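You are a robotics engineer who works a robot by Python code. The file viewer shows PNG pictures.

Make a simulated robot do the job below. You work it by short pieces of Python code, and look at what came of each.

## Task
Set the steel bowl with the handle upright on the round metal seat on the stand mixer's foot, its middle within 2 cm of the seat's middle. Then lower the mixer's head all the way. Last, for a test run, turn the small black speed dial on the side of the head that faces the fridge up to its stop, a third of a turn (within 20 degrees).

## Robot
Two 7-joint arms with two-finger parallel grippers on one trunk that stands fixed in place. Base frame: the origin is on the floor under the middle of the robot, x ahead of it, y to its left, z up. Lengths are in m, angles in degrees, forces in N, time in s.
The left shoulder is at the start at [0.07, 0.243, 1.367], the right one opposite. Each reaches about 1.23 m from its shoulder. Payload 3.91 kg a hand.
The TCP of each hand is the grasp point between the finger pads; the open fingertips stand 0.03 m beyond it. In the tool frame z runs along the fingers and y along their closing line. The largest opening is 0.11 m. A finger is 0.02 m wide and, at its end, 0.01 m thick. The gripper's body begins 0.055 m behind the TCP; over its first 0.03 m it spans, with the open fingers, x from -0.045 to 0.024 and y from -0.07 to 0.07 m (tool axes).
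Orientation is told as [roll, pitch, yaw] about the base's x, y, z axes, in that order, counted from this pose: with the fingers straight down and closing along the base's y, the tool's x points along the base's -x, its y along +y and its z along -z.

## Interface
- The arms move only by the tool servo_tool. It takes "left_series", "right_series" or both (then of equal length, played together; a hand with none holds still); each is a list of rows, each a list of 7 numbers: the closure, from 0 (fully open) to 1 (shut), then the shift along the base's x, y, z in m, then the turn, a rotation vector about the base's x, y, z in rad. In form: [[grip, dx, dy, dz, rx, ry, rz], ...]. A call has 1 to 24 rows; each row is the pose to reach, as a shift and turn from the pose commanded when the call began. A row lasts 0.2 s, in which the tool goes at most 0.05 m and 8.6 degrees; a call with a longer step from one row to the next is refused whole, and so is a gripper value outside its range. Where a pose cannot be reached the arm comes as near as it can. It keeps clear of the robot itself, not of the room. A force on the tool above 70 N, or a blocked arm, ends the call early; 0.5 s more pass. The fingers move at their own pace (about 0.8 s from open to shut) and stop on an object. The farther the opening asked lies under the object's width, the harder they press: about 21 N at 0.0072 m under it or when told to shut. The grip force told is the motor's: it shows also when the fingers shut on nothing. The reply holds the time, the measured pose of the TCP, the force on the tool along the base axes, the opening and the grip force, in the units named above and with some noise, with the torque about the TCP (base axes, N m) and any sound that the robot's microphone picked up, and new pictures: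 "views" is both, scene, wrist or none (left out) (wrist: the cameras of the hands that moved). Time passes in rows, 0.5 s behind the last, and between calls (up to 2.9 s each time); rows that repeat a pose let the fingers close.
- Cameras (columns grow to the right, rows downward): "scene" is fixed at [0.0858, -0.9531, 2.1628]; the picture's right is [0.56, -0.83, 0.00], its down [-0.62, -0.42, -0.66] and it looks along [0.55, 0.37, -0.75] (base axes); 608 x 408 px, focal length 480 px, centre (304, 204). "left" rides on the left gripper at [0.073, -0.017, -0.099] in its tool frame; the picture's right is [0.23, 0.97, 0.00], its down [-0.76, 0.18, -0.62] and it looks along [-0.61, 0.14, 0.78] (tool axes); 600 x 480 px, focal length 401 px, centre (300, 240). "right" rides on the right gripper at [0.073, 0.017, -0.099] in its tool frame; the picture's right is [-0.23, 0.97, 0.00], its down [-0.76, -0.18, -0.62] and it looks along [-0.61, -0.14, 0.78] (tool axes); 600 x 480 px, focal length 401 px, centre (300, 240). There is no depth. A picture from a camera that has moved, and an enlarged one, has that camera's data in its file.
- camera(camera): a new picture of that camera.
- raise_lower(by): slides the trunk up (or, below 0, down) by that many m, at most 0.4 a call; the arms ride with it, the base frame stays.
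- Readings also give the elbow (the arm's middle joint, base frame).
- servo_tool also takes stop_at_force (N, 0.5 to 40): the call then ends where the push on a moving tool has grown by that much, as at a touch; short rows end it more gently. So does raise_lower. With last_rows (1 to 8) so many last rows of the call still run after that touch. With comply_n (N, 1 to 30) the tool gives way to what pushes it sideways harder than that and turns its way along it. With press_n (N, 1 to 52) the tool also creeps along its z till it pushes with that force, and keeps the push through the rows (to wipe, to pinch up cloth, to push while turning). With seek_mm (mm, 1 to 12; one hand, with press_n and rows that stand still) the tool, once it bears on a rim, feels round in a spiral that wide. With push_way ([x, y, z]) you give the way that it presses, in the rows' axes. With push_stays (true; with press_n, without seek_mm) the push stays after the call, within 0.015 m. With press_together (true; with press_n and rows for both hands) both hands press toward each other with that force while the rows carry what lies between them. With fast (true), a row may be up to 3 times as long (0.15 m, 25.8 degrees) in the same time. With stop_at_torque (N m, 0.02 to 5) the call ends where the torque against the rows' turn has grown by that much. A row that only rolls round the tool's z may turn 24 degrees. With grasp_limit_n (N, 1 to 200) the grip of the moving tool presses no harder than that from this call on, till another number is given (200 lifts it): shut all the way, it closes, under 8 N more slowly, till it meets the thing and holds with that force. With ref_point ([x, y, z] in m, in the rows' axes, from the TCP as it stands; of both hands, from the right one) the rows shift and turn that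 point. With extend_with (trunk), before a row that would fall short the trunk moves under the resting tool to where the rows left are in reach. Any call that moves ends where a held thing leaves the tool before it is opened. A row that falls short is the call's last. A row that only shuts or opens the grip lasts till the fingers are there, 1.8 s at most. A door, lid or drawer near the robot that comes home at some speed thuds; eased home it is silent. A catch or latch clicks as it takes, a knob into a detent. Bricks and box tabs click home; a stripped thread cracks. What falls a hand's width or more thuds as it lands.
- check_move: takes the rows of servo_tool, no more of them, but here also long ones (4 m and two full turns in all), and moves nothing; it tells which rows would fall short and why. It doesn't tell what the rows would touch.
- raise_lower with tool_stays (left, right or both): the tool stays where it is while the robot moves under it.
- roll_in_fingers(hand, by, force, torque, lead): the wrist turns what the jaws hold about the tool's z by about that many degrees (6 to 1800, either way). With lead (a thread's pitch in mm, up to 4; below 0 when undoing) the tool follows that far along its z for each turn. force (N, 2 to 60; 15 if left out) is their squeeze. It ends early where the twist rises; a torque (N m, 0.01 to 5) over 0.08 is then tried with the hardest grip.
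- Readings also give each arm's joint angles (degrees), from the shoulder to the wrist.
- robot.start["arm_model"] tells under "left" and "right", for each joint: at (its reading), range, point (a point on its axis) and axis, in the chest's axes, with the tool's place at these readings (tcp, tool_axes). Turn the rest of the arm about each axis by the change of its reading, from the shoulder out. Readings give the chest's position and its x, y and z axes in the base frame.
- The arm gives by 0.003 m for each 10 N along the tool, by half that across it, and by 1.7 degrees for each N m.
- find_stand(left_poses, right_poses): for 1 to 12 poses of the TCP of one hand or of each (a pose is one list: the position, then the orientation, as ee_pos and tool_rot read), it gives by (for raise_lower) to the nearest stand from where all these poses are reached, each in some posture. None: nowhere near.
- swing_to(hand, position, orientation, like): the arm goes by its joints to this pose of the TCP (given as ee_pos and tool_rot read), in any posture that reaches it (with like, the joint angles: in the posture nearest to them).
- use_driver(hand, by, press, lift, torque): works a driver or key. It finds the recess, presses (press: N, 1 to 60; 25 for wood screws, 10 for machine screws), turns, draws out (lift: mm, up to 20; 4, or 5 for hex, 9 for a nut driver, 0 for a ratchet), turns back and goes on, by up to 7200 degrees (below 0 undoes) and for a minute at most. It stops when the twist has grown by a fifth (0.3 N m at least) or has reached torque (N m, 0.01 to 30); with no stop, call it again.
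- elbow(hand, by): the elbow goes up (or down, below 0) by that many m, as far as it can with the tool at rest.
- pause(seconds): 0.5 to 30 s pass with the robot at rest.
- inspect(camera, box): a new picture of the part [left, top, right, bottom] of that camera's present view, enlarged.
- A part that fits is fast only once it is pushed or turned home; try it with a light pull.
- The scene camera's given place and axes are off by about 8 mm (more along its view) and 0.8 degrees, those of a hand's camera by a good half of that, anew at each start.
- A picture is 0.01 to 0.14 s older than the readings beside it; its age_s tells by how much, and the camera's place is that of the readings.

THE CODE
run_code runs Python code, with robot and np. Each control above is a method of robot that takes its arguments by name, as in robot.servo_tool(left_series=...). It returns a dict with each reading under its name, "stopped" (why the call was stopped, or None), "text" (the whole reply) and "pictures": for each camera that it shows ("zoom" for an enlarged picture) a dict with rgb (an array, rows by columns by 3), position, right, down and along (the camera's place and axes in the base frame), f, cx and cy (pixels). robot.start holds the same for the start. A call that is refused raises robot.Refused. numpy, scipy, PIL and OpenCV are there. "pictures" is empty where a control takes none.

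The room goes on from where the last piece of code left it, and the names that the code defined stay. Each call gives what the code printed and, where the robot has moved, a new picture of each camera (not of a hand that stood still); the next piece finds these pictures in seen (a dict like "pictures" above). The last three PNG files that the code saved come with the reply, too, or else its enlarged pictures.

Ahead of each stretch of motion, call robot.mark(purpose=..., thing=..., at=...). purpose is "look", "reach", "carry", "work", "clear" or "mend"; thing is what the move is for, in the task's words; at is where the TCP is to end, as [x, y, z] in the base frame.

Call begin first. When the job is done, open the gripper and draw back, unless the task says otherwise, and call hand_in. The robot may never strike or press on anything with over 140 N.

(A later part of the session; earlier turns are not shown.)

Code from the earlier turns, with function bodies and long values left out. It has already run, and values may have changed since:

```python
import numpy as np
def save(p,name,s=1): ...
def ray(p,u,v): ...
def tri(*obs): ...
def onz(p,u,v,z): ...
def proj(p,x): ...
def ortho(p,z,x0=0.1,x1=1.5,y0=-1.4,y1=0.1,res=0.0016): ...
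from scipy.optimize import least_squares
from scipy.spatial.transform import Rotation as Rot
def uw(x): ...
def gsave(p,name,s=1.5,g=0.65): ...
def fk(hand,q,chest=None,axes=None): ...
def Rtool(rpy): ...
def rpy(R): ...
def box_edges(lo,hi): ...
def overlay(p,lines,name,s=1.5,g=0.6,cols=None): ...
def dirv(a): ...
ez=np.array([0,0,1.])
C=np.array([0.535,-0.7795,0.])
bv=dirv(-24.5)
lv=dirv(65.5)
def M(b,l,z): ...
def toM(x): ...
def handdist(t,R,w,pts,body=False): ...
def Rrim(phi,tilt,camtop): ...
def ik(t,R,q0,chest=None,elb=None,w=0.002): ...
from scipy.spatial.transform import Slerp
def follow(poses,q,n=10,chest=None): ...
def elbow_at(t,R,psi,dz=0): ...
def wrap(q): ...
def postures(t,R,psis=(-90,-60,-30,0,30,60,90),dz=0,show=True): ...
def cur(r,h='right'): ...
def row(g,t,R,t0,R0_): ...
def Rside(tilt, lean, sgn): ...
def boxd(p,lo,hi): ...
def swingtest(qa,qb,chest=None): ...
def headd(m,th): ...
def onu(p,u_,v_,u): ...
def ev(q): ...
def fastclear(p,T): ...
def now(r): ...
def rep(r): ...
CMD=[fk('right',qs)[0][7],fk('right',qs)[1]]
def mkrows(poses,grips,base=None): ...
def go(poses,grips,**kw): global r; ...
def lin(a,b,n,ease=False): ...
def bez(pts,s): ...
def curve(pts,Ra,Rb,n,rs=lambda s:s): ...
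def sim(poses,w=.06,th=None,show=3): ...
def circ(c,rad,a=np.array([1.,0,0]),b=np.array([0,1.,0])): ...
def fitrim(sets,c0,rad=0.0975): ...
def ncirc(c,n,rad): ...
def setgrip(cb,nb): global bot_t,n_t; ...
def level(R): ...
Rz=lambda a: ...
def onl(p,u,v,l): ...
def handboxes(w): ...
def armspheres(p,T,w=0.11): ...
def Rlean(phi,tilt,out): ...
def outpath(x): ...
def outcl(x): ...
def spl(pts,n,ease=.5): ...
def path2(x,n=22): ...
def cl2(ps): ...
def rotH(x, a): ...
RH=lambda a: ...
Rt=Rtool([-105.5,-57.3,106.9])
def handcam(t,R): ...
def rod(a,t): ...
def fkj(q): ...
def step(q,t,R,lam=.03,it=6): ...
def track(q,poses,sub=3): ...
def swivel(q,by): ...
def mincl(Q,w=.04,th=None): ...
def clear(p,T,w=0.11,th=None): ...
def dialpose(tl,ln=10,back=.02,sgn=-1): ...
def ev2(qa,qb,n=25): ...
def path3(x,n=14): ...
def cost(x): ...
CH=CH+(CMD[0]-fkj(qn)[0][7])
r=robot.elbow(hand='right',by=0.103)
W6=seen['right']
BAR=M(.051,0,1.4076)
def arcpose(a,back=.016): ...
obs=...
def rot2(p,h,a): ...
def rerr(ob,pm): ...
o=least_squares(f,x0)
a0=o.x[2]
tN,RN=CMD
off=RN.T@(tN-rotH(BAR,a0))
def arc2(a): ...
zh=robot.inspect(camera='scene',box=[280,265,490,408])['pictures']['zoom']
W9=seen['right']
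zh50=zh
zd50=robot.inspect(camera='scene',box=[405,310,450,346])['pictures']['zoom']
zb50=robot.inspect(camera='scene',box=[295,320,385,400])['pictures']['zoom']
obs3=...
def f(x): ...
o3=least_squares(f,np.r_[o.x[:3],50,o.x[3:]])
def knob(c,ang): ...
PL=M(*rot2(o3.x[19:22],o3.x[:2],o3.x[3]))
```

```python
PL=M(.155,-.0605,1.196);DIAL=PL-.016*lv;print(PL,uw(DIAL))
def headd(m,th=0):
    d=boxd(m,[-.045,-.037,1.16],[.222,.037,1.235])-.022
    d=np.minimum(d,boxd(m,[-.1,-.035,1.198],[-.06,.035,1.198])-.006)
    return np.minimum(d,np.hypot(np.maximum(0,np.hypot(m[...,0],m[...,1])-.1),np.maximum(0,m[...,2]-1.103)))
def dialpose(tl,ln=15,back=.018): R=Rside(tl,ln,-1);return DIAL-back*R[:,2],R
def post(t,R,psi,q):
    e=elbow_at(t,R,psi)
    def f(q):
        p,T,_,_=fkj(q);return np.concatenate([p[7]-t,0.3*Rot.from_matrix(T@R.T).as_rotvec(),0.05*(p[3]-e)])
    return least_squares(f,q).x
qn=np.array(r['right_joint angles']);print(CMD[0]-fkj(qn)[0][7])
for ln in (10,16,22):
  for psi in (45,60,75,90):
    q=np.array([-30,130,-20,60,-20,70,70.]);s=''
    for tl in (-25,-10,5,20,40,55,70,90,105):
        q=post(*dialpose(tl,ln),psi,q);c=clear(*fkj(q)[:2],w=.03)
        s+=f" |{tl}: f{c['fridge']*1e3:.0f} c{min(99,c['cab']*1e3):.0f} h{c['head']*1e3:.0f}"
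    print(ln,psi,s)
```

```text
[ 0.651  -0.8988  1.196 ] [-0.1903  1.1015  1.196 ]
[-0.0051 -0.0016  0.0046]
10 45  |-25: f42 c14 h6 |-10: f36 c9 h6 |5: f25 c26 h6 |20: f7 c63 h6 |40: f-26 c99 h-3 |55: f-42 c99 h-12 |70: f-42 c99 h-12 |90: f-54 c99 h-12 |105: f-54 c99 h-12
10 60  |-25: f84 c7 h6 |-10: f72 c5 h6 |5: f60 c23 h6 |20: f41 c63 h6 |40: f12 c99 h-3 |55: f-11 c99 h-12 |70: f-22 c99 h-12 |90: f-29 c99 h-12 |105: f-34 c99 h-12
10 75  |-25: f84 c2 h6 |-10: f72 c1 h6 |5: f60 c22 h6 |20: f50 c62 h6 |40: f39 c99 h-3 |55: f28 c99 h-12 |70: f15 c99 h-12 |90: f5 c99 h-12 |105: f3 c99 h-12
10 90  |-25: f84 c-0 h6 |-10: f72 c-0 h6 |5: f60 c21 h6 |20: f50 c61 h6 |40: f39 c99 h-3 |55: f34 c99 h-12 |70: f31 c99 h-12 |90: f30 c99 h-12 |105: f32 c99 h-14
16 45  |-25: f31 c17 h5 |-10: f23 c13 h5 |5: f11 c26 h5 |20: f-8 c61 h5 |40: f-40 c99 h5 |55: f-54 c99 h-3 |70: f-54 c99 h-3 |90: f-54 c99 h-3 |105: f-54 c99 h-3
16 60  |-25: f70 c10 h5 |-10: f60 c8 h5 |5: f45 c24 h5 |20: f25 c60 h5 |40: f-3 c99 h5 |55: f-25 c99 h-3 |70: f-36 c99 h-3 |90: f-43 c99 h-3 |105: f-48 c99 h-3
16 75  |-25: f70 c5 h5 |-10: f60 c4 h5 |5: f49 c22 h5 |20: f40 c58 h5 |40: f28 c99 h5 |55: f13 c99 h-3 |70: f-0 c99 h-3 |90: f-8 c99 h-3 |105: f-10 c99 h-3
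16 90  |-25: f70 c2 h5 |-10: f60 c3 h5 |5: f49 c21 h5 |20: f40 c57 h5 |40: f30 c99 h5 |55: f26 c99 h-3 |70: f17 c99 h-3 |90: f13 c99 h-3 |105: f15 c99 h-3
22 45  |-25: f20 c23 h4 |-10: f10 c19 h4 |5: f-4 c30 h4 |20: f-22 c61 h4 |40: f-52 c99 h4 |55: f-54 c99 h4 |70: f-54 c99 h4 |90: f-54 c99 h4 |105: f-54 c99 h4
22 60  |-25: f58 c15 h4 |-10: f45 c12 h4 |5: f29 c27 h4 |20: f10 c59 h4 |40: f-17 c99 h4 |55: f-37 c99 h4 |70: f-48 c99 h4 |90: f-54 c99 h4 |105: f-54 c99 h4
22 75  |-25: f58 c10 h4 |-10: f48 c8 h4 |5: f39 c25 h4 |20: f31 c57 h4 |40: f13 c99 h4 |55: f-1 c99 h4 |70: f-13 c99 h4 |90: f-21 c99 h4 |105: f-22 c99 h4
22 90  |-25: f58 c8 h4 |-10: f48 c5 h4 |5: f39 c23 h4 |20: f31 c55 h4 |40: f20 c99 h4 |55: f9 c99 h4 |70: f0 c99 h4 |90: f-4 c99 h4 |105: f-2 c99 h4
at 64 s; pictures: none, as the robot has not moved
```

```python
def build(q,wpts,qw,n=48,sh=lambda s:s):
    pp,ee,L=spl(wpts,n,.4);Q=[];w0=q[4:].copy()
    for wt,e in zip(pp,ee):
        p,T,J,ax=fkj(q);nv=np.linalg.svd(J)[2][-1];Jw=np.zeros((3,7));Jw[:,:4]=np.cross(ax[:4],p[5]-p[:4]).T
        des=np.radians(w0+(qw-w0)*sh(e)-q[4:]);des=np.clip(des,-.06,.06)
        A=np.vstack([100*Jw,30*nv,np.diag([.35]*4+[.5,1,.5])]);b=np.r_[100*(wt-p[5]),0,0,0,0,0,des*[.5,1,.5]]
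        q=q+np.degrees(np.linalg.lstsq(A,b,rcond=None)[0]);Q.append(q)
    return np.array(Q)
CH=CH+(CMD[0]-fkj(qn)[0][7])
tN,RN=CMD;back=lin((tN,RN),(tN-.04*RN[:,2],RN),3);Qb,e=track(qn,back);qb=Qb[-1];print(np.round(qb))
for tl,up in ((35,.12),(50,.17)):
    d,Rd=dialpose(tl,16);pd=d+up*ez
    for psi,q,m in postures(pd,Rd,(20,35,50,85),show=False):
        if q[1]>90:print(tl,psi,np.round(q),clear(*fkj(q)[:2],w=.05))
```

```text
[  98.  134. -113.  138.  -16.  -31.    3.]
35 20 [ 19. 110. -30.  85. 124. -46. -92.] {'fridge': -0.012, 'cab': 0.044, 'counter': 0.365, 'head': 0.031, 'armhead': 0.184}
35 20 [ 19. 110. -30.  85. -56.  46.  88.] {'fridge': -0.012, 'cab': 0.044, 'counter': 0.365, 'head': 0.031, 'armhead': 0.184}
35 35 [   7.  118.  -31.   85.  143.  -38. -103.] {'fridge': 0.015, 'cab': 0.044, 'counter': 0.365, 'head': 0.031, 'armhead': 0.184}
35 35 [  7. 118. -31.  85. -37.  38.  77.] {'fridge': 0.015, 'cab': 0.044, 'counter': 0.365, 'head': 0.031, 'armhead': 0.184}
35 50 [ -3. 127. -34.  85. -13.  34.  61.] {'fridge': 0.034, 'cab': 0.044, 'counter': 0.365, 'head': 0.031, 'armhead': 0.184}
35 85 [-23. 144. -46.  85.  44.  41.  22.] {'fridge': 0.034, 'cab': 0.044, 'counter': 0.365, 'head': 0.031, 'armhead': 0.184}
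35 85 [ -23.  144.  -46.   85. -136.  -41. -158.] {'fridge': 0.034, 'cab': 0.044, 'counter': 0.366, 'head': 0.031, 'armhead': 0.184}
50 20 [ 27. 113. -38.  90. 126. -32. -96.] {'fridge': -0.002, 'cab': 0.031, 'counter': 0.411, 'head': 0.072, 'armhead': 0.198}
50 20 [ 27. 113. -38.  90. -54.  32.  84.] {'fridge': -0.002, 'cab': 0.031, 'counter': 0.411, 'head': 0.072, 'armhead': 0.198}
50 35 [  14.  121.  -37.   90.  151.  -24. -114.] {'fridge': 0.019, 'cab': 0.031, 'counter': 0.411, 'head': 0.072, 'armhead': 0.198}
50 35 [ 14. 121. -37.  90. -29.  24.  66.] {'fridge': 0.019, 'cab': 0.031, 'counter': 0.411, 'head': 0.072, 'armhead': 0.198}
50 50 [  3. 129. -39.  90.   7.  22.  39.] {'fridge': 0.028, 'cab': 0.031, 'counter': 0.411, 'head': 0.072, 'armhead': 0.198}
50 85 [-19. 147. -50.  90.  67.  38.  -2.] {'fridge': 0.028, 'cab': 0.031, 'counter': 0.411, 'head': 0.072, 'armhead': 0.198}
at 64 s; pictures: none, as the robot has not moved
```

```python
DIAL=PL-.019*lv
def poseq(q): p,T,_,_=fkj(q);return p[7],Rot.from_matrix(T).as_matrix()
wb=fkj(qb)[0][5];print(toM(wb))
for we,qw in ((M(.02,-.07,1.49),[-50,30,85]),(M(.0,-.07,1.47),[-40,20,70]),(M(.04,-.09,1.5),[-50,35,85])):
    Q=build(qb,[wb,wb+(we-wb)*[.25,.1,.7],we],np.array(qw,float));ps=[poseq(q) for q in Q[2::3]]
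    Qt,e=track(qb,ps);print('build',np.round(Q[-1]),'track',np.round(Qt[-1]),round(e,4),mincl(Qt))
    print(np.round(toM(np.array([p for p,R in ps[1::2]])),3).tolist(),toM(C+ps[-1][1][:,2]),toM(C+ps[-1][1][:,0]))
    Qs=swivel(Qt[-1],.4);print(' elb',np.round(Qs[-1]),fkj(Qs[0])[0][3],fkj(Qs[-1])[0][3],len(Qs),mincl(Qs[::6]))
    d,Rd=dialpose(60,17);Qd,e=track(Qs[-1],curve([ps[-1][0],d-.07*Rd[:,2],d],ps[-1][1],Rd,10));print(' dial',np.round(Qd[-1]),fkj(Qd[-1])[0][3],mincl(Qd))
    Qd,e=track(Qd[-1],[dialpose(t,17) for t in np.linspace(60,-3,10)[1:]]);print(' end',np.round(Qd[-1]),mincl(Qd))
```

```text
[-0.3366 -0.0023  1.2255]
build [111.  97. -94.  94. -50.  30.  61.] track [111.  97. -94.  94. -50.  30.  61.] 0.0 {'fridge': -0.054, 'cab': 0.023, 'counter': 0.282, 'head': 0.007, 'armhead': 0.136}
[[-0.13, 0.015, 1.283], [-0.112, 0.029, 1.38], [-0.091, 0.041, 1.462], [-0.052, 0.056, 1.51], [0.003, 0.073, 1.523], [0.064, 0.08, 1.506], [0.122, 0.067, 1.479], [0.163, 0.054, 1.47]] [ 0.7509  0.6517 -0.1071] [ 0.6285 -0.755  -0.1871]
 elb [ -9. 140. -38.  94.  83.  52. -29.] [ 0.0486 -0.7894  1.3465] [ 0.1677 -0.6142  1.7492] 123 {'fridge': -0.054, 'cab': 0.023, 'counter': 0.459, 'head': 0.16, 'armhead': 0.16}
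 dial [-19. 131. -44.  95.  92.  35. -42.] [ 0.2132 -0.6736  1.6667] {'fridge': -0.022, 'cab': 0.04, 'counter': 0.253, 'head': -0.009, 'armhead': 0.048}
 end [-51. 146. -48.  66.  34.  74.  45.] {'fridge': 0.018, 'cab': 0.008, 'counter': 0.253, 'head': 0.002, 'armhead': 0.059}
build [ 118.  100. -101.   97.  -40.   20.   46.] track [ 118.  100. -101.   97.  -40.   20.   46.] 0.0 {'fridge': -0.054, 'cab': 0.032, 'counter': 0.279, 'head': 0.006, 'armhead': 0.124}
[[-0.13, 0.012, 1.274], [-0.11, 0.024, 1.363], [-0.088, 0.032, 1.444], [-0.053, 0.037, 1.5], [-0.004, 0.046, 1.526], [0.053, 0.055, 1.524], [0.107, 0.056, 1.502], [0.149, 0.047, 1.484]] [0.7847 0.6152 0.0761] [ 0.6199 -0.7772 -0.1085]
 elb [ -4. 136. -38.  97.  91.  53. -44.] [ 0.0296 -0.7872  1.3268] [ 0.1294 -0.6405  1.7302] 118 {'fridge': -0.054, 'cab': 0.032, 'counter': 0.445, 'head': 0.146, 'armhead': 0.146}
 dial [-20. 132. -45.  95.  93.  35. -42.] [ 0.2193 -0.6701  1.6686] {'fridge': -0.029, 'cab': 0.04, 'counter': 0.253, 'head': -0.008, 'armhead': 0.048}
 end [-51. 146. -48.  66.  34.  74.  45.] {'fridge': 0.018, 'cab': 0.008, 'counter': 0.253, 'head': 0.002, 'armhead': 0.059}
build [108.  95. -91.  90. -50.  35.  68.] track [108.  95. -91.  90. -50.  35.  68.] 0.0 {'fridge': -0.054, 'cab': 0.0, 'counter': 0.283, 'head': 0.008, 'armhead': 0.139}
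[[-0.129, 0.016, 1.286], [-0.11, 0.03, 1.386], [-0.086, 0.043, 1.467], [-0.042, 0.057, 1.511], [0.018, 0.071, 1.517], [0.082, 0.069, 1.497], [0.14, 0.05, 1.476], [0.181, 0.033, 1.468]] [ 0.7412  0.6503 -0.1668] [ 0.5886 -0.7489 -0.3044]
 elb [-15. 143. -41.  90.  83.  58. -17.] [ 0.0631 -0.79    1.3549] [ 0.2142 -0.5909  1.7566] 127 {'fridge': -0.054, 'cab': 0.0, 'counter': 0.465, 'head': 0.164, 'armhead': 0.171}
 dial [-24. 134. -45.  95.  96.  39. -42.] [ 0.2464 -0.6548  1.6754] {'fridge': -0.012, 'cab': 0.027, 'counter': 0.253, 'head': -0.007, 'armhead': 0.048}
 end [-51. 146. -48.  66.  34.  74.  45.] {'fridge': 0.02, 'cab': 0.008, 'counter': 0.253, 'head': 0.002, 'armhead': 0.059}
at 64 s; pictures: none, as the robot has not moved
```

```python
Qs=swivel(qb,.4);q1=Qs[-1];print(np.round(q1),fkj(q1)[0][3],len(Qs),mincl(Qs[::5]))
def fdir(q): p=fkj(q)[0];v=p[5]-p[4];return toM(C+v/np.linalg.norm(v))
for we,qw in ((M(.0,-.09,1.47),[-25,15,55]),(M(.0,-.11,1.46),[-10,20,50]),(M(.01,-.11,1.47),[-20,28,60])):
    Q=build(q1,[wb,wb+(we-wb)*[.15,.1,.75],we],np.array(qw,float));ps=[poseq(q) for q in Q[2::3]]
    Qt,e=track(q1,ps);print('build',np.round(Q[-1]),'track',np.round(Qt[-1]),round(e,4),mincl(Qt))
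    print(np.round(toM(np.array([p for p,R in ps[1::2]])),3).tolist(),toM(C+ps[-1][1][:,2]),toM(C+ps[-1][1][:,0]))
    Qs=swivel(Qt[-1],.4);print(' elb',np.round(Qs[-1]),fkj(Qs[0])[0][3],fkj(Qs[-1])[0][3],len(Qs),mincl(Qs[::6]))
    d,Rd=dialpose(60,17);Qd,e=track(Qs[-1],curve([ps[-1][0],d-.05*Rd[:,2],d],ps[-1][1],Rd,10));print(' dial',np.round(Qd[-1]),fkj(Qd[-1])[0][3],mincl(Qd))
    Qd,e=track(Qd[-1],[dialpose(t,17) for t in np.linspace(60,-3,10)[1:]]);print(' end',np.round(Qd[-1]),mincl(Qd))
    Qd,e=track(Qd[-1],[dialpose(t,17) for t in np.linspace(-3,60,10)[1:]]);print(' back',np.round(Qd[-1]),mincl(Qd))
```

```text
[  3. 133. -69. 138. -47. -71.  75.] [ 0.071  -0.6703  1.7   ] 72 {'fridge': 0.061, 'cab': 0.382, 'counter': 0.257, 'head': 0.02, 'armhead': 0.182}
build [-40. 162. -62.  96. -33.  15.  62.] track [-10. 142. -43.  96.  88. -48. -87.] 0.0004 {'fridge': 0.0, 'cab': 0.078, 'counter': 0.268, 'head': -0.001, 'armhead': 0.143}
[[-0.138, -0.001, 1.222], [-0.121, -0.012, 1.241], [-0.097, -0.043, 1.255], [-0.074, -0.096, 1.271], [-0.055, -0.158, 1.299], [-0.034, -0.208, 1.336], [-0.001, -0.23, 1.353], [0.038, -0.23, 1.347]] [ 0.1981 -0.7371 -0.6461] [ 0.4335 -0.5253  0.7322]
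 elb [-16. 146. -46.  96.  94. -41. -87.] [ 0.1771 -0.6043  1.756 ] [ 0.2209 -0.5716  1.7702] 7 {'fridge': 0.0, 'cab': 0.078, 'counter': 0.412, 'head': 0.141, 'armhead': 0.169}
 dial [  47.  106.  -66.   95.  126.  -11. -109.] [ 0.0012 -0.7774  1.4502] {'fridge': -0.054, 'cab': 0.077, 'counter': 0.253, 'head': 0.002, 'armhead': 0.048}
 end [  42.   79.  -25.   66.   93. -103.  -81.] {'fridge': -0.054, 'cab': 0.033, 'counter': 0.253, 'head': 0.002, 'armhead': 0.059}
 back [  46.  106.  -65.   95.  128.  -11. -110.] {'fridge': -0.054, 'cab': 0.034, 'counter': 0.253, 'head': 0.002, 'armhead': 0.048}
build [-38. 159. -61.  94. -24.  20.  60.] track [ -8. 138. -43.  94.  94. -50. -85.] 0.0003 {'fridge': 0.0, 'cab': 0.094, 'counter': 0.266, 'head': -0.001, 'armhead': 0.137}
[[-0.138, -0.006, 1.219], [-0.122, -0.024, 1.234], [-0.103, -0.065, 1.246], [-0.087, -0.127, 1.264], [-0.076, -0.193, 1.3], [-0.052, -0.233, 1.331], [-0.017, -0.247, 1.338], [0.024, -0.239, 1.323]] [ 0.1266 -0.6806 -0.7217] [ 0.3301 -0.6572  0.6776]
 elb [-18. 146. -48.  94. 107. -39. -89.] [ 0.1608 -0.6257  1.7397] [ 0.2372 -0.5718  1.7639] 12 {'fridge': 0.0, 'cab': 0.094, 'counter': 0.392, 'head': 0.137, 'armhead': 0.165}
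 dial [  45.  106.  -65.   95.  128.  -11. -110.] [ 0.0027 -0.7769  1.4543] {'fridge': -0.054, 'cab': 0.098, 'counter': 0.253, 'head': 0.002, 'armhead': 0.048}
 end [  39.   78.  -19.   66.   90. -105.  -81.] {'fridge': -0.054, 'cab': 0.033, 'counter': 0.253, 'head': 0.002, 'armhead': 0.059}
 back [  44.  106.  -64.   95.  130.  -10. -112.] {'fridge': -0.054, 'cab': 0.034, 'counter': 0.253, 'head': 0.002, 'armhead': 0.048}
build [-26. 151. -52.  93. -28.  28.  62.] track [ -3. 134. -39.  93. 106. -49. -91.] 0.0006 {'fridge': 0.0, 'cab': 0.085, 'counter': 0.266, 'head': -0.002, 'armhead': 0.142}
[[-0.138, -0.003, 1.219], [-0.122, -0.018, 1.233], [-0.103, -0.058, 1.245], [-0.088, -0.119, 1.263], [-0.075, -0.183, 1.296], [-0.046, -0.217, 1.321], [-0.003, -0.22, 1.32], [0.045, -0.197, 1.305]] [ 0.1851 -0.4587 -0.8691] [ 0.2814 -0.8226  0.4941]
 elb [ -18.  146.  -47.   93.  132.  -33. -105.] [ 0.1258 -0.6554  1.7143] [ 0.2379 -0.5725  1.7631] 21 {'fridge': 0.0, 'cab': 0.085, 'counter': 0.367, 'head': 0.114, 'armhead': 0.174}
 dial [  38.  107.  -61.   95.  141.   -9. -121.] [ 0.0106 -0.7741  1.4735] {'fridge': -0.054, 'cab': 0.093, 'counter': 0.253, 'head': 0.002, 'armhead': 0.048}
 end [-27. 115.  -6.  66. 144. -75. -96.] {'fridge': -0.054, 'cab': 0.019, 'counter': 0.253, 'head': 0.002, 'armhead': 0.059}
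 back [  38.  107.  -61.   95.  140.   -9. -121.] {'fridge': -0.054, 'cab': 0.027, 'counter': 0.253, 'head': 0.002, 'armhead': 0.048}
at 64 s; pictures: none, as the robot has not moved
```

```python
tb,Rb=back[-1]
def transit(tle,gam,yaw,n=16,off=.075,ln=17):
    d,Rd=dialpose(tle,ln);pd=d-off*Rside(tle-15,0,-1)[:,2]
    pp,ee,L=spl([tb,tb+.13*ez-.01*bv,pd+.07*ez-.08*bv+.04*lv,pd],n,.4);sl=Slerp([0,1],Rot.from_matrix([Rb,Rd]))
    return [(p,Rz(yaw*4*e*(1-e))@sl(min(1,1-(1-min(e,1))**gam)).as_matrix()) for p,e in zip(pp,ee)]
for tle in (35,50):
  for gam in (1,1.6):
    for yaw in (-14,-10,-6,-2,2,6):
        ps=transit(tle,gam,yaw);Qt,e=track(q1,ps,2)
        print(tle,gam,yaw,np.round(Qt[-1]),'travel',np.round(np.abs(np.diff(Qt,axis=0)).sum()),'q5min',round(Qt[:,4].min()),round(e,3),mincl(Qt[1::2]))
```

```text
35 1 -14 [  9. 121. -38.  90. -29.  33.  70.] travel 285.0 q5min -44 0.0 {'fridge': -0.014, 'cab': 0.083, 'counter': 0.292, 'head': 0.008, 'armhead': 0.143}
35 1 -10 [ 14. 117. -39.  90. -38.  35.  76.] travel 284.0 q5min -45 0.0 {'fridge': -0.023, 'cab': 0.083, 'counter': 0.292, 'head': 0.008, 'armhead': 0.144}
35 1 -6 [ 20. 114. -39.  90. -47.  38.  82.] travel 297.0 q5min -49 0.0 {'fridge': -0.035, 'cab': 0.083, 'counter': 0.292, 'head': 0.008, 'armhead': 0.146}
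35 1 -2 [ 29. 110. -42.  90. -57.  43.  88.] travel 335.0 q5min -65 0.0 {'fridge': -0.05, 'cab': 0.083, 'counter': 0.292, 'head': 0.008, 'armhead': 0.147}
35 1 2 [ -30.  146.  -53.   98. -105.  -43.  168.] travel 412.0 q5min -111 0.104 {'fridge': 0.002, 'cab': 0.145, 'counter': 0.253, 'head': -0.004, 'armhead': 0.082}
35 1 6 [ -30.  146.  -54.   97. -107.  -44.  171.] travel 357.0 q5min -116 0.086 {'fridge': 0.001, 'cab': 0.134, 'counter': 0.265, 'head': -0.0, 'armhead': 0.095}
35 1.6 -14 [  8. 121. -38.  90. -28.  32.  69.] travel 281.0 q5min -44 0.0 {'fridge': -0.013, 'cab': 0.083, 'counter': 0.291, 'head': 0.008, 'armhead': 0.148}
35 1.6 -10 [ 13. 118. -39.  90. -37.  35.  76.] travel 275.0 q5min -45 0.0 {'fridge': -0.022, 'cab': 0.083, 'counter': 0.291, 'head': 0.008, 'armhead': 0.148}
35 1.6 -6 [ 20. 114. -39.  90. -47.  38.  82.] travel 289.0 q5min -48 0.0 {'fridge': -0.034, 'cab': 0.083, 'counter': 0.291, 'head': 0.008, 'armhead': 0.148}
35 1.6 -2 [ 30. 110. -43.  90. -57.  43.  88.] travel 336.0 q5min -65 0.0 {'fridge': -0.051, 'cab': 0.083, 'counter': 0.291, 'head': 0.008, 'armhead': 0.148}
35 1.6 2 [ 35. 108. -45.  90. -61.  45.  90.] travel 405.0 q5min -82 0.065 {'fridge': -0.054, 'cab': 0.083, 'counter': 0.291, 'head': 0.008, 'armhead': 0.148}
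35 1.6 6 [ -30.  146.  -54.   97. -107.  -44.  171.] travel 376.0 q5min -121 0.087 {'fridge': 0.001, 'cab': 0.152, 'counter': 0.265, 'head': -0.012, 'armhead': 0.095}
50 1 -14 [ 33. 115. -53.  98. -47.  20.  75.] travel 288.0 q5min -48 0.0 {'fridge': -0.054, 'cab': 0.136, 'counter': 0.29, 'head': 0.0, 'armhead': 0.107}
50 1 -10 [ 38. 113. -56.  98. -54.  23.  80.] travel 300.0 q5min -57 0.0 {'fridge': -0.054, 'cab': 0.136, 'counter': 0.29, 'head': 0.0, 'armhead': 0.109}
50 1 -6 [ 45. 112. -59.  98. -61.  25.  85.] travel 327.0 q5min -69 0.0 {'fridge': -0.054, 'cab': 0.136, 'counter': 0.29, 'head': 0.0, 'armhead': 0.11}
50 1 -2 [ -10.  137.  -49.   98. -113.  -29.  165.] travel 351.0 q5min -113 0.001 {'fridge': -0.01, 'cab': 0.136, 'counter': 0.29, 'head': 0.0, 'armhead': 0.11}
50 1 2 [ -14.  139.  -50.   98. -108.  -32.  162.] travel 298.0 q5min -108 0.0 {'fridge': -0.002, 'cab': 0.136, 'counter': 0.289, 'head': -0.0, 'armhead': 0.11}
50 1 6 [ -17.  141.  -51.   98. -104.  -35.  161.] travel 279.0 q5min -104 0.0 {'fridge': -0.001, 'cab': 0.136, 'counter': 0.289, 'head': -0.0, 'armhead': 0.11}
50 1.6 -14 [ 31. 116. -53.  98. -45.  20.  74.] travel 277.0 q5min -45 0.0 {'fridge': -0.054, 'cab': 0.136, 'counter': 0.29, 'head': -0.0, 'armhead': 0.11}
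50 1.6 -10 [ 37. 114. -55.  98. -52.  22.  79.] travel 288.0 q5min -54 0.0 {'fridge': -0.054, 'cab': 0.136, 'counter': 0.29, 'head': -0.0, 'armhead': 0.11}
50 1.6 -6 [ 44. 112. -59.  98. -60.  25.  84.] travel 316.0 q5min -67 0.0 {'fridge': -0.054, 'cab': 0.136, 'counter': 0.29, 'head': -0.0, 'armhead': 0.11}
50 1.6 -2 [ -10.  136.  -49.   98. -114.  -28.  165.] travel 366.0 q5min -114 0.004 {'fridge': -0.001, 'cab': 0.136, 'counter': 0.29, 'head': -0.0, 'armhead': 0.11}
50 1.6 2 [ -13.  138.  -50.   98. -109.  -31.  163.] travel 307.0 q5min -109 0.0 {'fridge': 0.001, 'cab': 0.136, 'counter': 0.29, 'head': -0.0, 'armhead': 0.11}
50 1.6 6 [ -16.  140.  -50.   98. -105.  -34.  161.] travel 286.0 q5min -106 0.0 {'fridge': -0.003, 'cab': 0.136, 'counter': 0.29, 'head': -0.0, 'armhead': 0.11}
at 64 s; pictures: none, as the robot has not moved
```

```python
hz=robot.inspect(camera='scene',box=[180,185,320,300])['pictures']['zoom'];t7=np.array([0.6606,-0.4617,1.2974])
def ontool(u,v,x):
    o_,d=ray(hz,u/2,v/2);o_=(o_-t7)@Rt;d=d@Rt;return o_+d*(x-o_[0])/d[0]
print('bump',[ontool(u,v,-.045) for u,v in ((531,221),(583,221),(527,303),(473,295))])
print('tips',[ontool(u,v,-.01) for u,v in ((643,90),(658,89),(877,93),(893,94))])
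def sect(b,hw,z0,z1,rad):
    pts=[]
    for cl,cz,a0 in ((hw-rad,z1-rad,0),(-hw+rad,z1-rad,90),(-hw+rad,z0+rad,180),(hw-rad,z0+rad,270)):
        pts+=[M(b,cl+rad*np.cos(np.radians(a0+a)),cz+rad*np.sin(np.radians(a0+a))) for a in range(0,91,15)]
    return np.array(pts+[pts[0]])
L=[sect(b,.059,1.138,1.257,.022) for b in (-.03,.03,.09,.155,.21)]
overlay(zh50,L,'o1.png',2);overlay(W9,L,'o2.png',2)
overlay(W6,[np.array([rotH(p,-48.9) for p in s]) for s in L],'o3.png',2)
```

```text
bump [array([-0.045 ,  0.0126, -0.0603]), array([-0.045 , -0.0137, -0.0589]), array([-0.045 , -0.016 , -0.0932]), array([-0.045 ,  0.0139, -0.0921])]
tips [array([-0.01  ,  0.065 ,  0.0299]), array([-0.01  ,  0.0571,  0.0306]), array([-0.01  , -0.0571,  0.0307]), array([-0.01  , -0.065 ,  0.0304])]
at 64 s; pictures: o1.png, o2.png, o3.png
```

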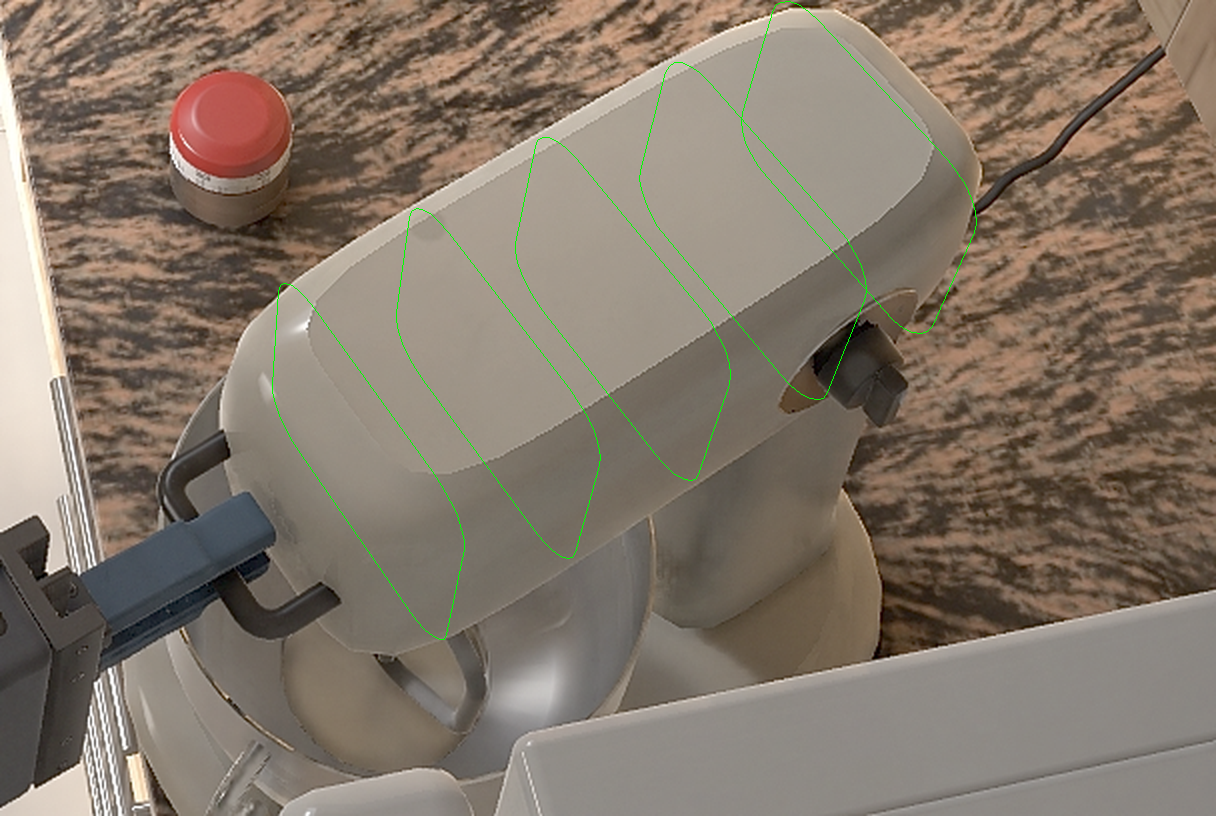

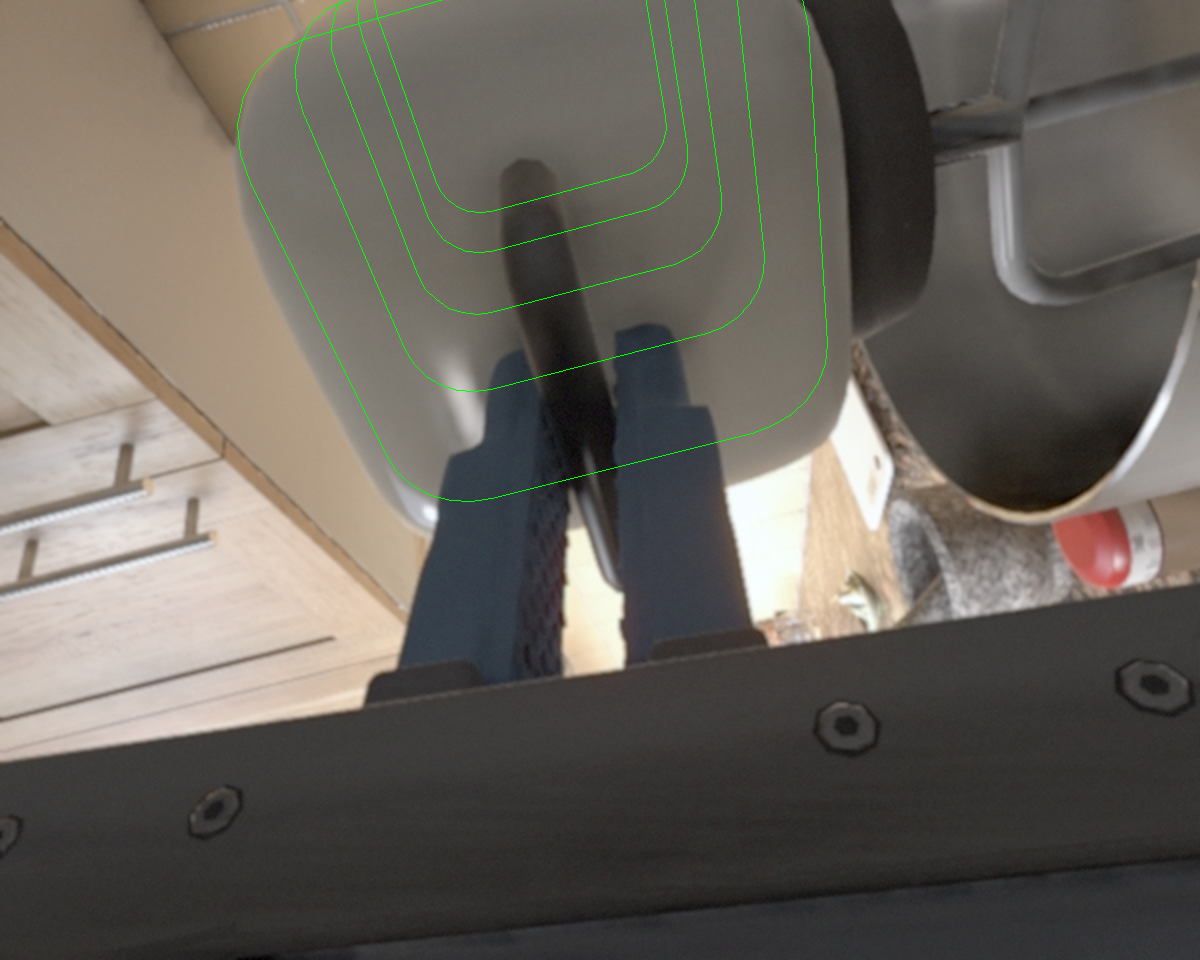

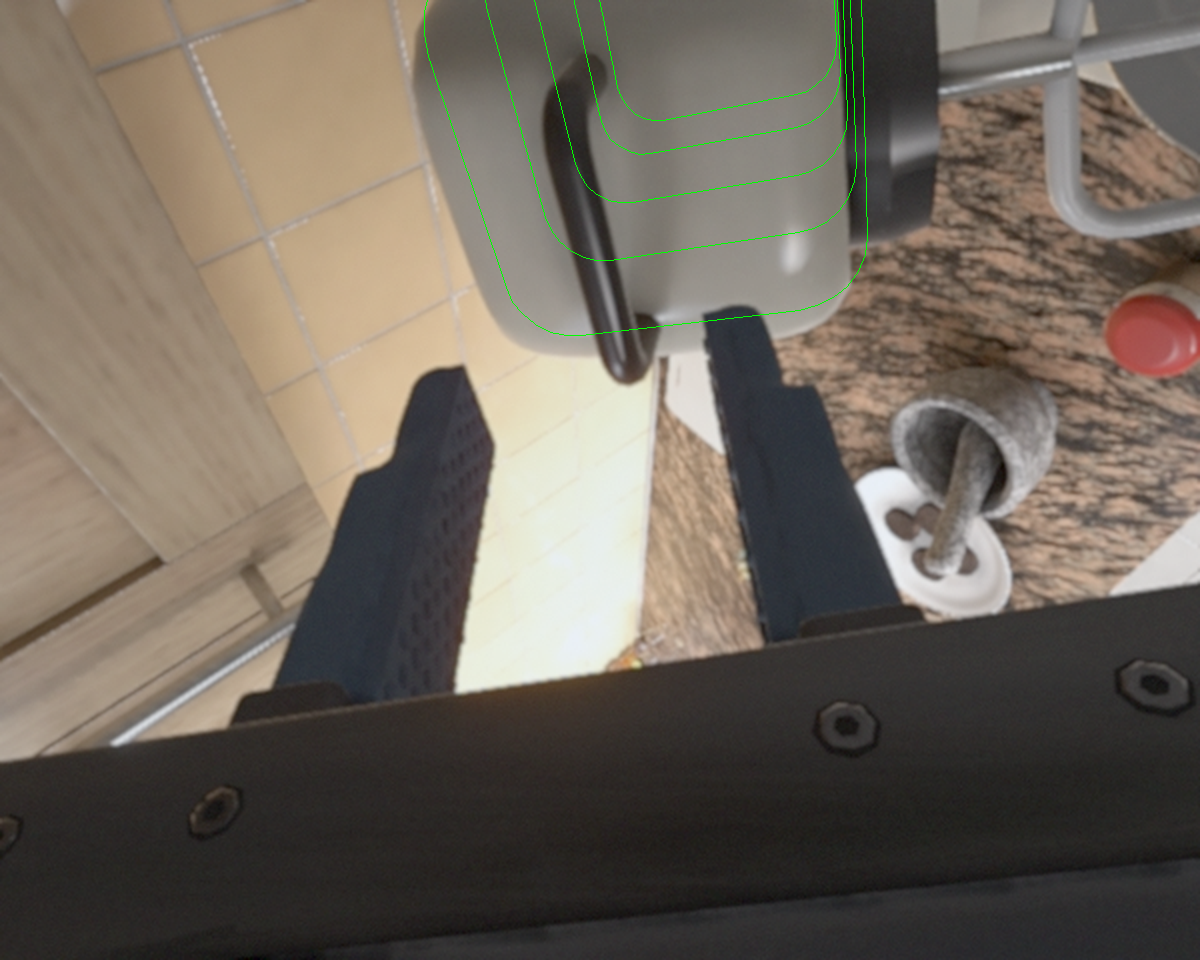

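```python
def handboxes(w):
    return [([-.024,-.053,-.108],[.024,.053,-.055]),([-.045,-.016,-.096],[0,.016,-.057]),([.058,0,-.125],[.094,.036,-.088]),([0,0,-.132],[.075,.025,-.115]),([-.034,-.034,-.17],[.034,.034,-.1]),
      ([-.012,w/2,-.07],[.012,w/2+.016,.0]),([-.012,-w/2-.016,-.07],[.012,-w/2,.0]),([-.01,w/2,0],[.01,w/2+.01,.03]),([-.01,-w/2-.01,0],[.01,-w/2,.03])]
def headd(m,th=0):
    d=boxd(m,[-.048,-.038,1.16],[.222,.038,1.237])-.022
    d=np.minimum(d,boxd(m,[-.1,-.035,1.198],[-.06,.035,1.198])-.006)
    return np.minimum(d,np.hypot(np.maximum(0,np.hypot(m[...,0],m[...,1])-.1),np.maximum(0,m[...,2]-1.103)))
DIAL=PL-.017*lv
def dialpose(tl,ln=9,back=.02): R=Rside(tl,ln,1);return DIAL-back*R[:,2],R
def transit(tle,n=20,off=.065,ln=9,pw=1.):
    d,Rd=dialpose(tle,ln);pd=d-off*Rside(tle-15,0,-1)[:,2]
    pp,ee,L=spl([tb,tb+.14*ez-.01*bv,pd+.06*ez-.08*bv+.03*lv,pd],n,.15)
    return [(p,Rside(83.6+(tle-83.6)*e,ln*min(1,1.5*e),-1)@Rz(-180*min(e,1)**pw)) for p,e in zip(pp,ee)]
for by in (0,.15,.25,.32,.4):
    qa=swivel(qb,by)[-1] if by else qb
    ps=transit(48);Qt,e=track(qa,ps,2);print(by,np.round(Qt[-1]),round(e,3),mincl(Qt))
    d,Rd=dialpose(48);Qd,e=track(Qt[-1],lin(ps[-1],(d,Rd),4));print('   dial',np.round(Qd[-1]),mincl(Qd))
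    Qd,e=track(Qd[-1],[dialpose(t) for t in np.linspace(48,5,10)[1:]]);print('   end',np.round(Qd[-1]),round(e,3),mincl(Qd))
    Qd,e=track(Qd[-1],[dialpose(t) for t in np.linspace(5,48,10)[1:]]);print('   back',np.round(Qd[-1]),mincl(Qd))
```

```text
0 [ 15. 121. -45. 100. -55.  12. -89.] 0.0 {'fridge': -0.031, 'cab': 0.136, 'counter': 0.273, 'head': -0.009, 'armhead': 0.097}
   dial [  8. 116. -41.  95. -57.  10. -89.] {'fridge': -0.046, 'cab': 0.142, 'counter': 0.256, 'head': 0.006, 'armhead': 0.05}
   end [-19. 116. -12.  74. -46.  63. -91.] 0.0 {'fridge': -0.042, 'cab': 0.025, 'counter': 0.257, 'head': 0.006, 'armhead': 0.06}
   back [  8. 116. -41.  95. -58.  10. -88.] {'fridge': -0.046, 'cab': 0.036, 'counter': 0.256, 'head': 0.006, 'armhead': 0.05}
0.15 [ 29. 115. -50. 100. -76.  21. -75.] 0.0 {'fridge': -0.046, 'cab': 0.136, 'counter': 0.273, 'head': -0.009, 'armhead': 0.097}
   dial [ 25. 109. -47.  95. -80.  20. -74.] {'fridge': -0.054, 'cab': 0.142, 'counter': 0.256, 'head': 0.006, 'armhead': 0.05}
   end [ 28.  81. -12.  74. -94.  96. -79.] 0.0 {'fridge': -0.054, 'cab': 0.028, 'counter': 0.257, 'head': 0.006, 'armhead': 0.06}
   back [ 24. 110. -47.  95. -79.  19. -74.] {'fridge': -0.054, 'cab': 0.036, 'counter': 0.256, 'head': 0.006, 'armhead': 0.05}
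0.25 [ -13.  139.  -47.  100. -106.  -20.  -19.] 0.0 {'fridge': 0.012, 'cab': 0.136, 'counter': 0.273, 'head': -0.009, 'armhead': 0.097}
   dial [ -17.  132.  -41.   95. -105.  -17.  -22.] {'fridge': 0.026, 'cab': 0.142, 'counter': 0.256, 'head': 0.006, 'armhead': 0.05}
   end [ -43.  146.  -44.   74. -155.  -56.   47.] 0.0 {'fridge': 0.051, 'cab': 0.019, 'counter': 0.257, 'head': 0.006, 'armhead': 0.06}
   back [  -5.  124.  -40.   95. -152.   -7.   15.] {'fridge': -0.014, 'cab': 0.03, 'counter': 0.256, 'head': 0.006, 'armhead': 0.05}
0.32 [-22. 146. -50. 100. -94. -31. -23.] 0.0 {'fridge': 0.023, 'cab': 0.136, 'counter': 0.273, 'head': -0.009, 'armhead': 0.097}
   dial [-27. 141. -45.  95. -91. -29. -27.] {'fridge': 0.041, 'cab': 0.142, 'counter': 0.256, 'head': 0.006, 'armhead': 0.05}
   end [ -43.  146.  -44.   74. -155.  -57.   47.] 0.0 {'fridge': 0.055, 'cab': 0.019, 'counter': 0.257, 'head': 0.006, 'armhead': 0.06}
   back [  -5.  124.  -40.   95. -152.   -7.   15.] {'fridge': -0.014, 'cab': 0.03, 'counter': 0.256, 'head': 0.006, 'armhead': 0.05}
0.4 [-22. 146. -50. 100. -94. -31. -23.] 0.0 {'fridge': 0.023, 'cab': 0.136, 'counter': 0.273, 'head': -0.009, 'armhead': 0.097}
   dial [-27. 141. -45.  95. -91. -29. -27.] {'fridge': 0.041, 'cab': 0.142, 'counter': 0.256, 'head': 0.006, 'armhead': 0.05}
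   end [ -43.  146.  -44.   74. -155.  -57.   47.] 0.0 {'fridge': 0.055, 'cab': 0.019, 'counter': 0.257, 'head': 0.006, 'armhead': 0.06}
   back [  -5.  124.  -40.   95. -152.   -7.   15.] {'fridge': -0.014, 'cab': 0.03, 'counter': 0.256, 'head': 0.006, 'armhead': 0.05}
at 64 s; pictures: none, as the robot has not moved
```

```python
def transit(tle,n=20,off=.075,ln=9,pw=1.):
    d,Rd=dialpose(tle,ln);pd=d-off*Rside(tle-25,0,-1)[:,2]
    pp,ee,L=spl([tb,tb+.17*ez-.02*bv,pd+.07*ez-.06*bv+.02*lv,pd],n,.15)
    return [(p,Rside(83.6+(tle-83.6)*e,ln*e*e,-1)@Rz(-180*min(e,1)**pw)) for p,e in zip(pp,ee)]
qa=swivel(qb,.36)[-1]
for ln in (9,13,17,20):
  for ta,te in ((48,5),(44,2)):
    ps=transit(ta,ln=ln);Qt,e=track(qa,ps,2);print(ln,ta,np.round(Qt[-1]),round(e,3),mincl(Qt))
    d,Rd=dialpose(ta,ln);Qd,e=track(Qt[-1],lin(ps[-1],(d,Rd),4));print('   dial',np.round(Qd[-1]),mincl(Qd))
    for k in range(2):
        Qd,e=track(Qd[-1],[dialpose(t,ln) for t in np.linspace(ta,te,8)[1:]]);print('   end',np.round(Qd[-1]),round(e,3),mincl(Qd[-1:]))
        Qd,e=track(Qd[-1],[dialpose(t,ln) for t in np.linspace(te,ta,8)[1:]]);print('   back',np.round(Qd[-1]),mincl(Qd[-1:]))
```

```text
9 48 [ -14.  141.  -47.   99. -106.  -22.  -16.] 0.0 {'fridge': 0.029, 'cab': 0.121, 'counter': 0.275, 'head': 0.002, 'armhead': 0.11}
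   dial [ -17.  133.  -42.   95. -104.  -17.  -23.] {'fridge': 0.028, 'cab': 0.131, 'counter': 0.256, 'head': 0.006, 'armhead': 0.05}
   end [ -43.  146.  -44.   74. -155.  -57.   47.] 0.0 {'fridge': 0.099, 'cab': 0.019, 'counter': 0.272, 'head': 0.006, 'armhead': 0.109}
   back [  -5.  124.  -40.   95. -152.   -7.   15.] {'fridge': -0.014, 'cab': 0.155, 'counter': 0.256, 'head': 0.006, 'armhead': 0.05}
   end [ -43.  146.  -44.   74. -155.  -57.   47.] 0.0 {'fridge': 0.099, 'cab': 0.019, 'counter': 0.272, 'head': 0.006, 'armhead': 0.109}
   back [  -5.  124.  -40.   95. -152.   -7.   15.] {'fridge': -0.014, 'cab': 0.155, 'counter': 0.256, 'head': 0.006, 'armhead': 0.05}
9 44 [ -16.  142.  -46.   97. -119.  -23.   -2.] 0.001 {'fridge': 0.026, 'cab': 0.109, 'counter': 0.275, 'head': 0.004, 'armhead': 0.121}
   dial [ -19.  134.  -41.   94. -118.  -18.   -7.] {'fridge': 0.036, 'cab': 0.12, 'counter': 0.257, 'head': 0.006, 'armhead': 0.058}
   end [ -44.  146.  -44.   72. -157.  -60.   49.] 0.0 {'fridge': 0.102, 'cab': 0.013, 'counter': 0.274, 'head': 0.006, 'armhead': 0.109}
   back [ -11.  128.  -39.   94. -151.  -11.   19.] {'fridge': 0.009, 'cab': 0.141, 'counter': 0.257, 'head': 0.006, 'armhead': 0.058}
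   end [ -44.  146.  -44.   72. -157.  -60.   49.] 0.0 {'fridge': 0.102, 'cab': 0.013, 'counter': 0.274, 'head': 0.006, 'armhead': 0.109}
   back [ -11.  128.  -39.   94. -151.  -11.   19.] {'fridge': 0.009, 'cab': 0.141, 'counter': 0.257, 'head': 0.006, 'armhead': 0.058}
13 48 [ -15.  140.  -48.   98. -111.  -27.  -13.] 0.0 {'fridge': 0.021, 'cab': 0.12, 'counter': 0.275, 'head': 0.002, 'armhead': 0.114}
   dial [ -18.  133.  -42.   94. -109.  -23.  -18.] {'fridge': 0.02, 'cab': 0.13, 'counter': 0.256, 'head': 0.006, 'armhead': 0.057}
   end [ -44.  146.  -46.   73. -149.  -61.   43.] 0.0 {'fridge': 0.085, 'cab': 0.019, 'counter': 0.271, 'head': 0.006, 'armhead': 0.112}
   back [  -7.  125.  -40.   94. -140.  -13.    4.] {'fridge': -0.018, 'cab': 0.151, 'counter': 0.256, 'head': 0.006, 'armhead': 0.057}
   end [ -44.  146.  -46.   73. -149.  -61.   43.] 0.0 {'fridge': 0.085, 'cab': 0.019, 'counter': 0.271, 'head': 0.006, 'armhead': 0.112}
   back [  -7.  125.  -40.   94. -140.  -13.    4.] {'fridge': -0.018, 'cab': 0.151, 'counter': 0.256, 'head': 0.006, 'armhead': 0.057}
13 44 [ -15.  140.  -47.   95. -124.  -26.    1.] 0.0 {'fridge': 0.021, 'cab': 0.108, 'counter': 0.275, 'head': 0.004, 'armhead': 0.125}
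   dial [ -18.  133.  -41.   92. -123.  -22.   -3.] {'fridge': 0.023, 'cab': 0.12, 'counter': 0.257, 'head': 0.006, 'armhead': 0.065}
   end [ -46.  146.  -45.   71. -151.  -64.   46.] 0.0 {'fridge': 0.089, 'cab': 0.014, 'counter': 0.273, 'head': 0.006, 'armhead': 0.113}
   back [ -12.  128.  -40.   92. -141.  -17.   10.] {'fridge': 0.004, 'cab': 0.137, 'counter': 0.257, 'head': 0.006, 'armhead': 0.065}
   end [ -46.  146.  -46.   71. -151.  -64.   45.] 0.0 {'fridge': 0.089, 'cab': 0.014, 'counter': 0.273, 'head': 0.006, 'armhead': 0.113}
   back [ -12.  128.  -40.   92. -141.  -17.   10.] {'fridge': 0.004, 'cab': 0.137, 'counter': 0.257, 'head': 0.006, 'armhead': 0.065}
17 48 [ -14.  139.  -48.   96. -115.  -31.  -10.] 0.0 {'fridge': 0.011, 'cab': 0.118, 'counter': 0.275, 'head': 0.003, 'armhead': 0.119}
   dial [ -19.  132.  -43.   92. -114.  -28.  -14.] {'fridge': 0.01, 'cab': 0.129, 'counter': 0.255, 'head': 0.005, 'armhead': 0.066}
   end [ -46.  146.  -48.   71. -143.  -65.   40.] 0.0 {'fridge': 0.072, 'cab': 0.02, 'counter': 0.271, 'head': 0.005, 'armhead': 0.116}
   back [ -12.  127.  -41.   92. -129.  -21.   -5.] {'fridge': -0.011, 'cab': 0.146, 'counter': 0.255, 'head': 0.005, 'armhead': 0.066}
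   end [ -46.  146.  -47.   71. -143.  -65.   40.] 0.0 {'fridge': 0.072, 'cab': 0.02, 'counter': 0.271, 'head': 0.005, 'armhead': 0.116}
   back [ -11.  127.  -41.   92. -129.  -21.   -4.] {'fridge': -0.012, 'cab': 0.146, 'counter': 0.255, 'head': 0.005, 'armhead': 0.066}
17 44 [ -14.  139.  -47.   94. -126.  -31.    2.] 0.001 {'fridge': 0.016, 'cab': 0.107, 'counter': 0.275, 'head': 0.004, 'armhead': 0.129}
   dial [ -19.  132.  -42.   91. -125.  -27.   -2.] {'fridge': 0.013, 'cab': 0.115, 'counter': 0.256, 'head': 0.005, 'armhead': 0.073}
   end [ -48.  146.  -48.   69. -144.  -68.   42.] 0.0 {'fridge': 0.076, 'cab': 0.015, 'counter': 0.272, 'head': 0.005, 'armhead': 0.117}
   back [ -17.  130.  -41.   91. -130.  -25.    1.] {'fridge': 0.007, 'cab': 0.132, 'counter': 0.256, 'head': 0.005, 'armhead': 0.073}
   end [ -48.  146.  -48.   69. -144.  -68.   42.] 0.0 {'fridge': 0.076, 'cab': 0.015, 'counter': 0.272, 'head': 0.005, 'armhead': 0.117}
   back [ -16.  130.  -41.   91. -130.  -25.    1.] {'fridge': 0.007, 'cab': 0.132, 'counter': 0.256, 'head': 0.005, 'armhead': 0.073}
20 48 [ -14.  138.  -48.   95. -117.  -34.   -8.] 0.0 {'fridge': 0.003, 'cab': 0.118, 'counter': 0.275, 'head': 0.003, 'armhead': 0.123}
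   dial [ -19.  131.  -43.   91. -116.  -31.  -12.] {'fridge': 0.003, 'cab': 0.129, 'counter': 0.255, 'head': 0.005, 'armhead': 0.072}
   end [ -48.  146.  -49.   70. -138.  -69.   38.] 0.0 {'fridge': 0.062, 'cab': 0.021, 'counter': 0.271, 'head': 0.005, 'armhead': 0.119}
   back [ -17.  130.  -42.   91. -120.  -29.  -10.] {'fridge': -0.003, 'cab': 0.143, 'counter': 0.255, 'head': 0.005, 'armhead': 0.072}
   end [ -48.  146.  -49.   70. -139.  -69.   38.] 0.0 {'fridge': 0.062, 'cab': 0.021, 'counter': 0.271, 'head': 0.005, 'armhead': 0.119}
   back [ -17.  130.  -42.   91. -121.  -29.   -9.] {'fridge': -0.004, 'cab': 0.143, 'counter': 0.255, 'head': 0.005, 'armhead': 0.072}
20 44 [ -14.  138.  -47.   93. -127.  -34.    3.] 0.0 {'fridge': 0.007, 'cab': 0.107, 'counter': 0.275, 'head': 0.004, 'armhead': 0.133}
   dial [ -19.  131.  -42.   89. -127.  -30.   -1.] {'fridge': 0.005, 'cab': 0.112, 'counter': 0.256, 'head': 0.005, 'armhead': 0.078}
   end [ -48.  145.  -48.   68. -142.  -71.   41.] 0.0 {'fridge': 0.066, 'cab': 0.015, 'counter': 0.272, 'head': 0.005, 'armhead': 0.12}
   back [ -19.  131.  -42.   89. -127.  -31.   -1.] {'fridge': 0.006, 'cab': 0.129, 'counter': 0.256, 'head': 0.005, 'armhead': 0.078}
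   end [ -48.  145.  -48.   68. -142.  -71.   41.] 0.0 {'fridge': 0.066, 'cab': 0.015, 'counter': 0.272, 'head': 0.005, 'armhead': 0.12}
   back [ -19.  131.  -42.   89. -126.  -31.   -1.] {'fridge': 0.006, 'cab': 0.129, 'counter': 0.256, 'head': 0.005, 'armhead': 0.078}
at 64 s; pictures: none, as the robot has not moved
```

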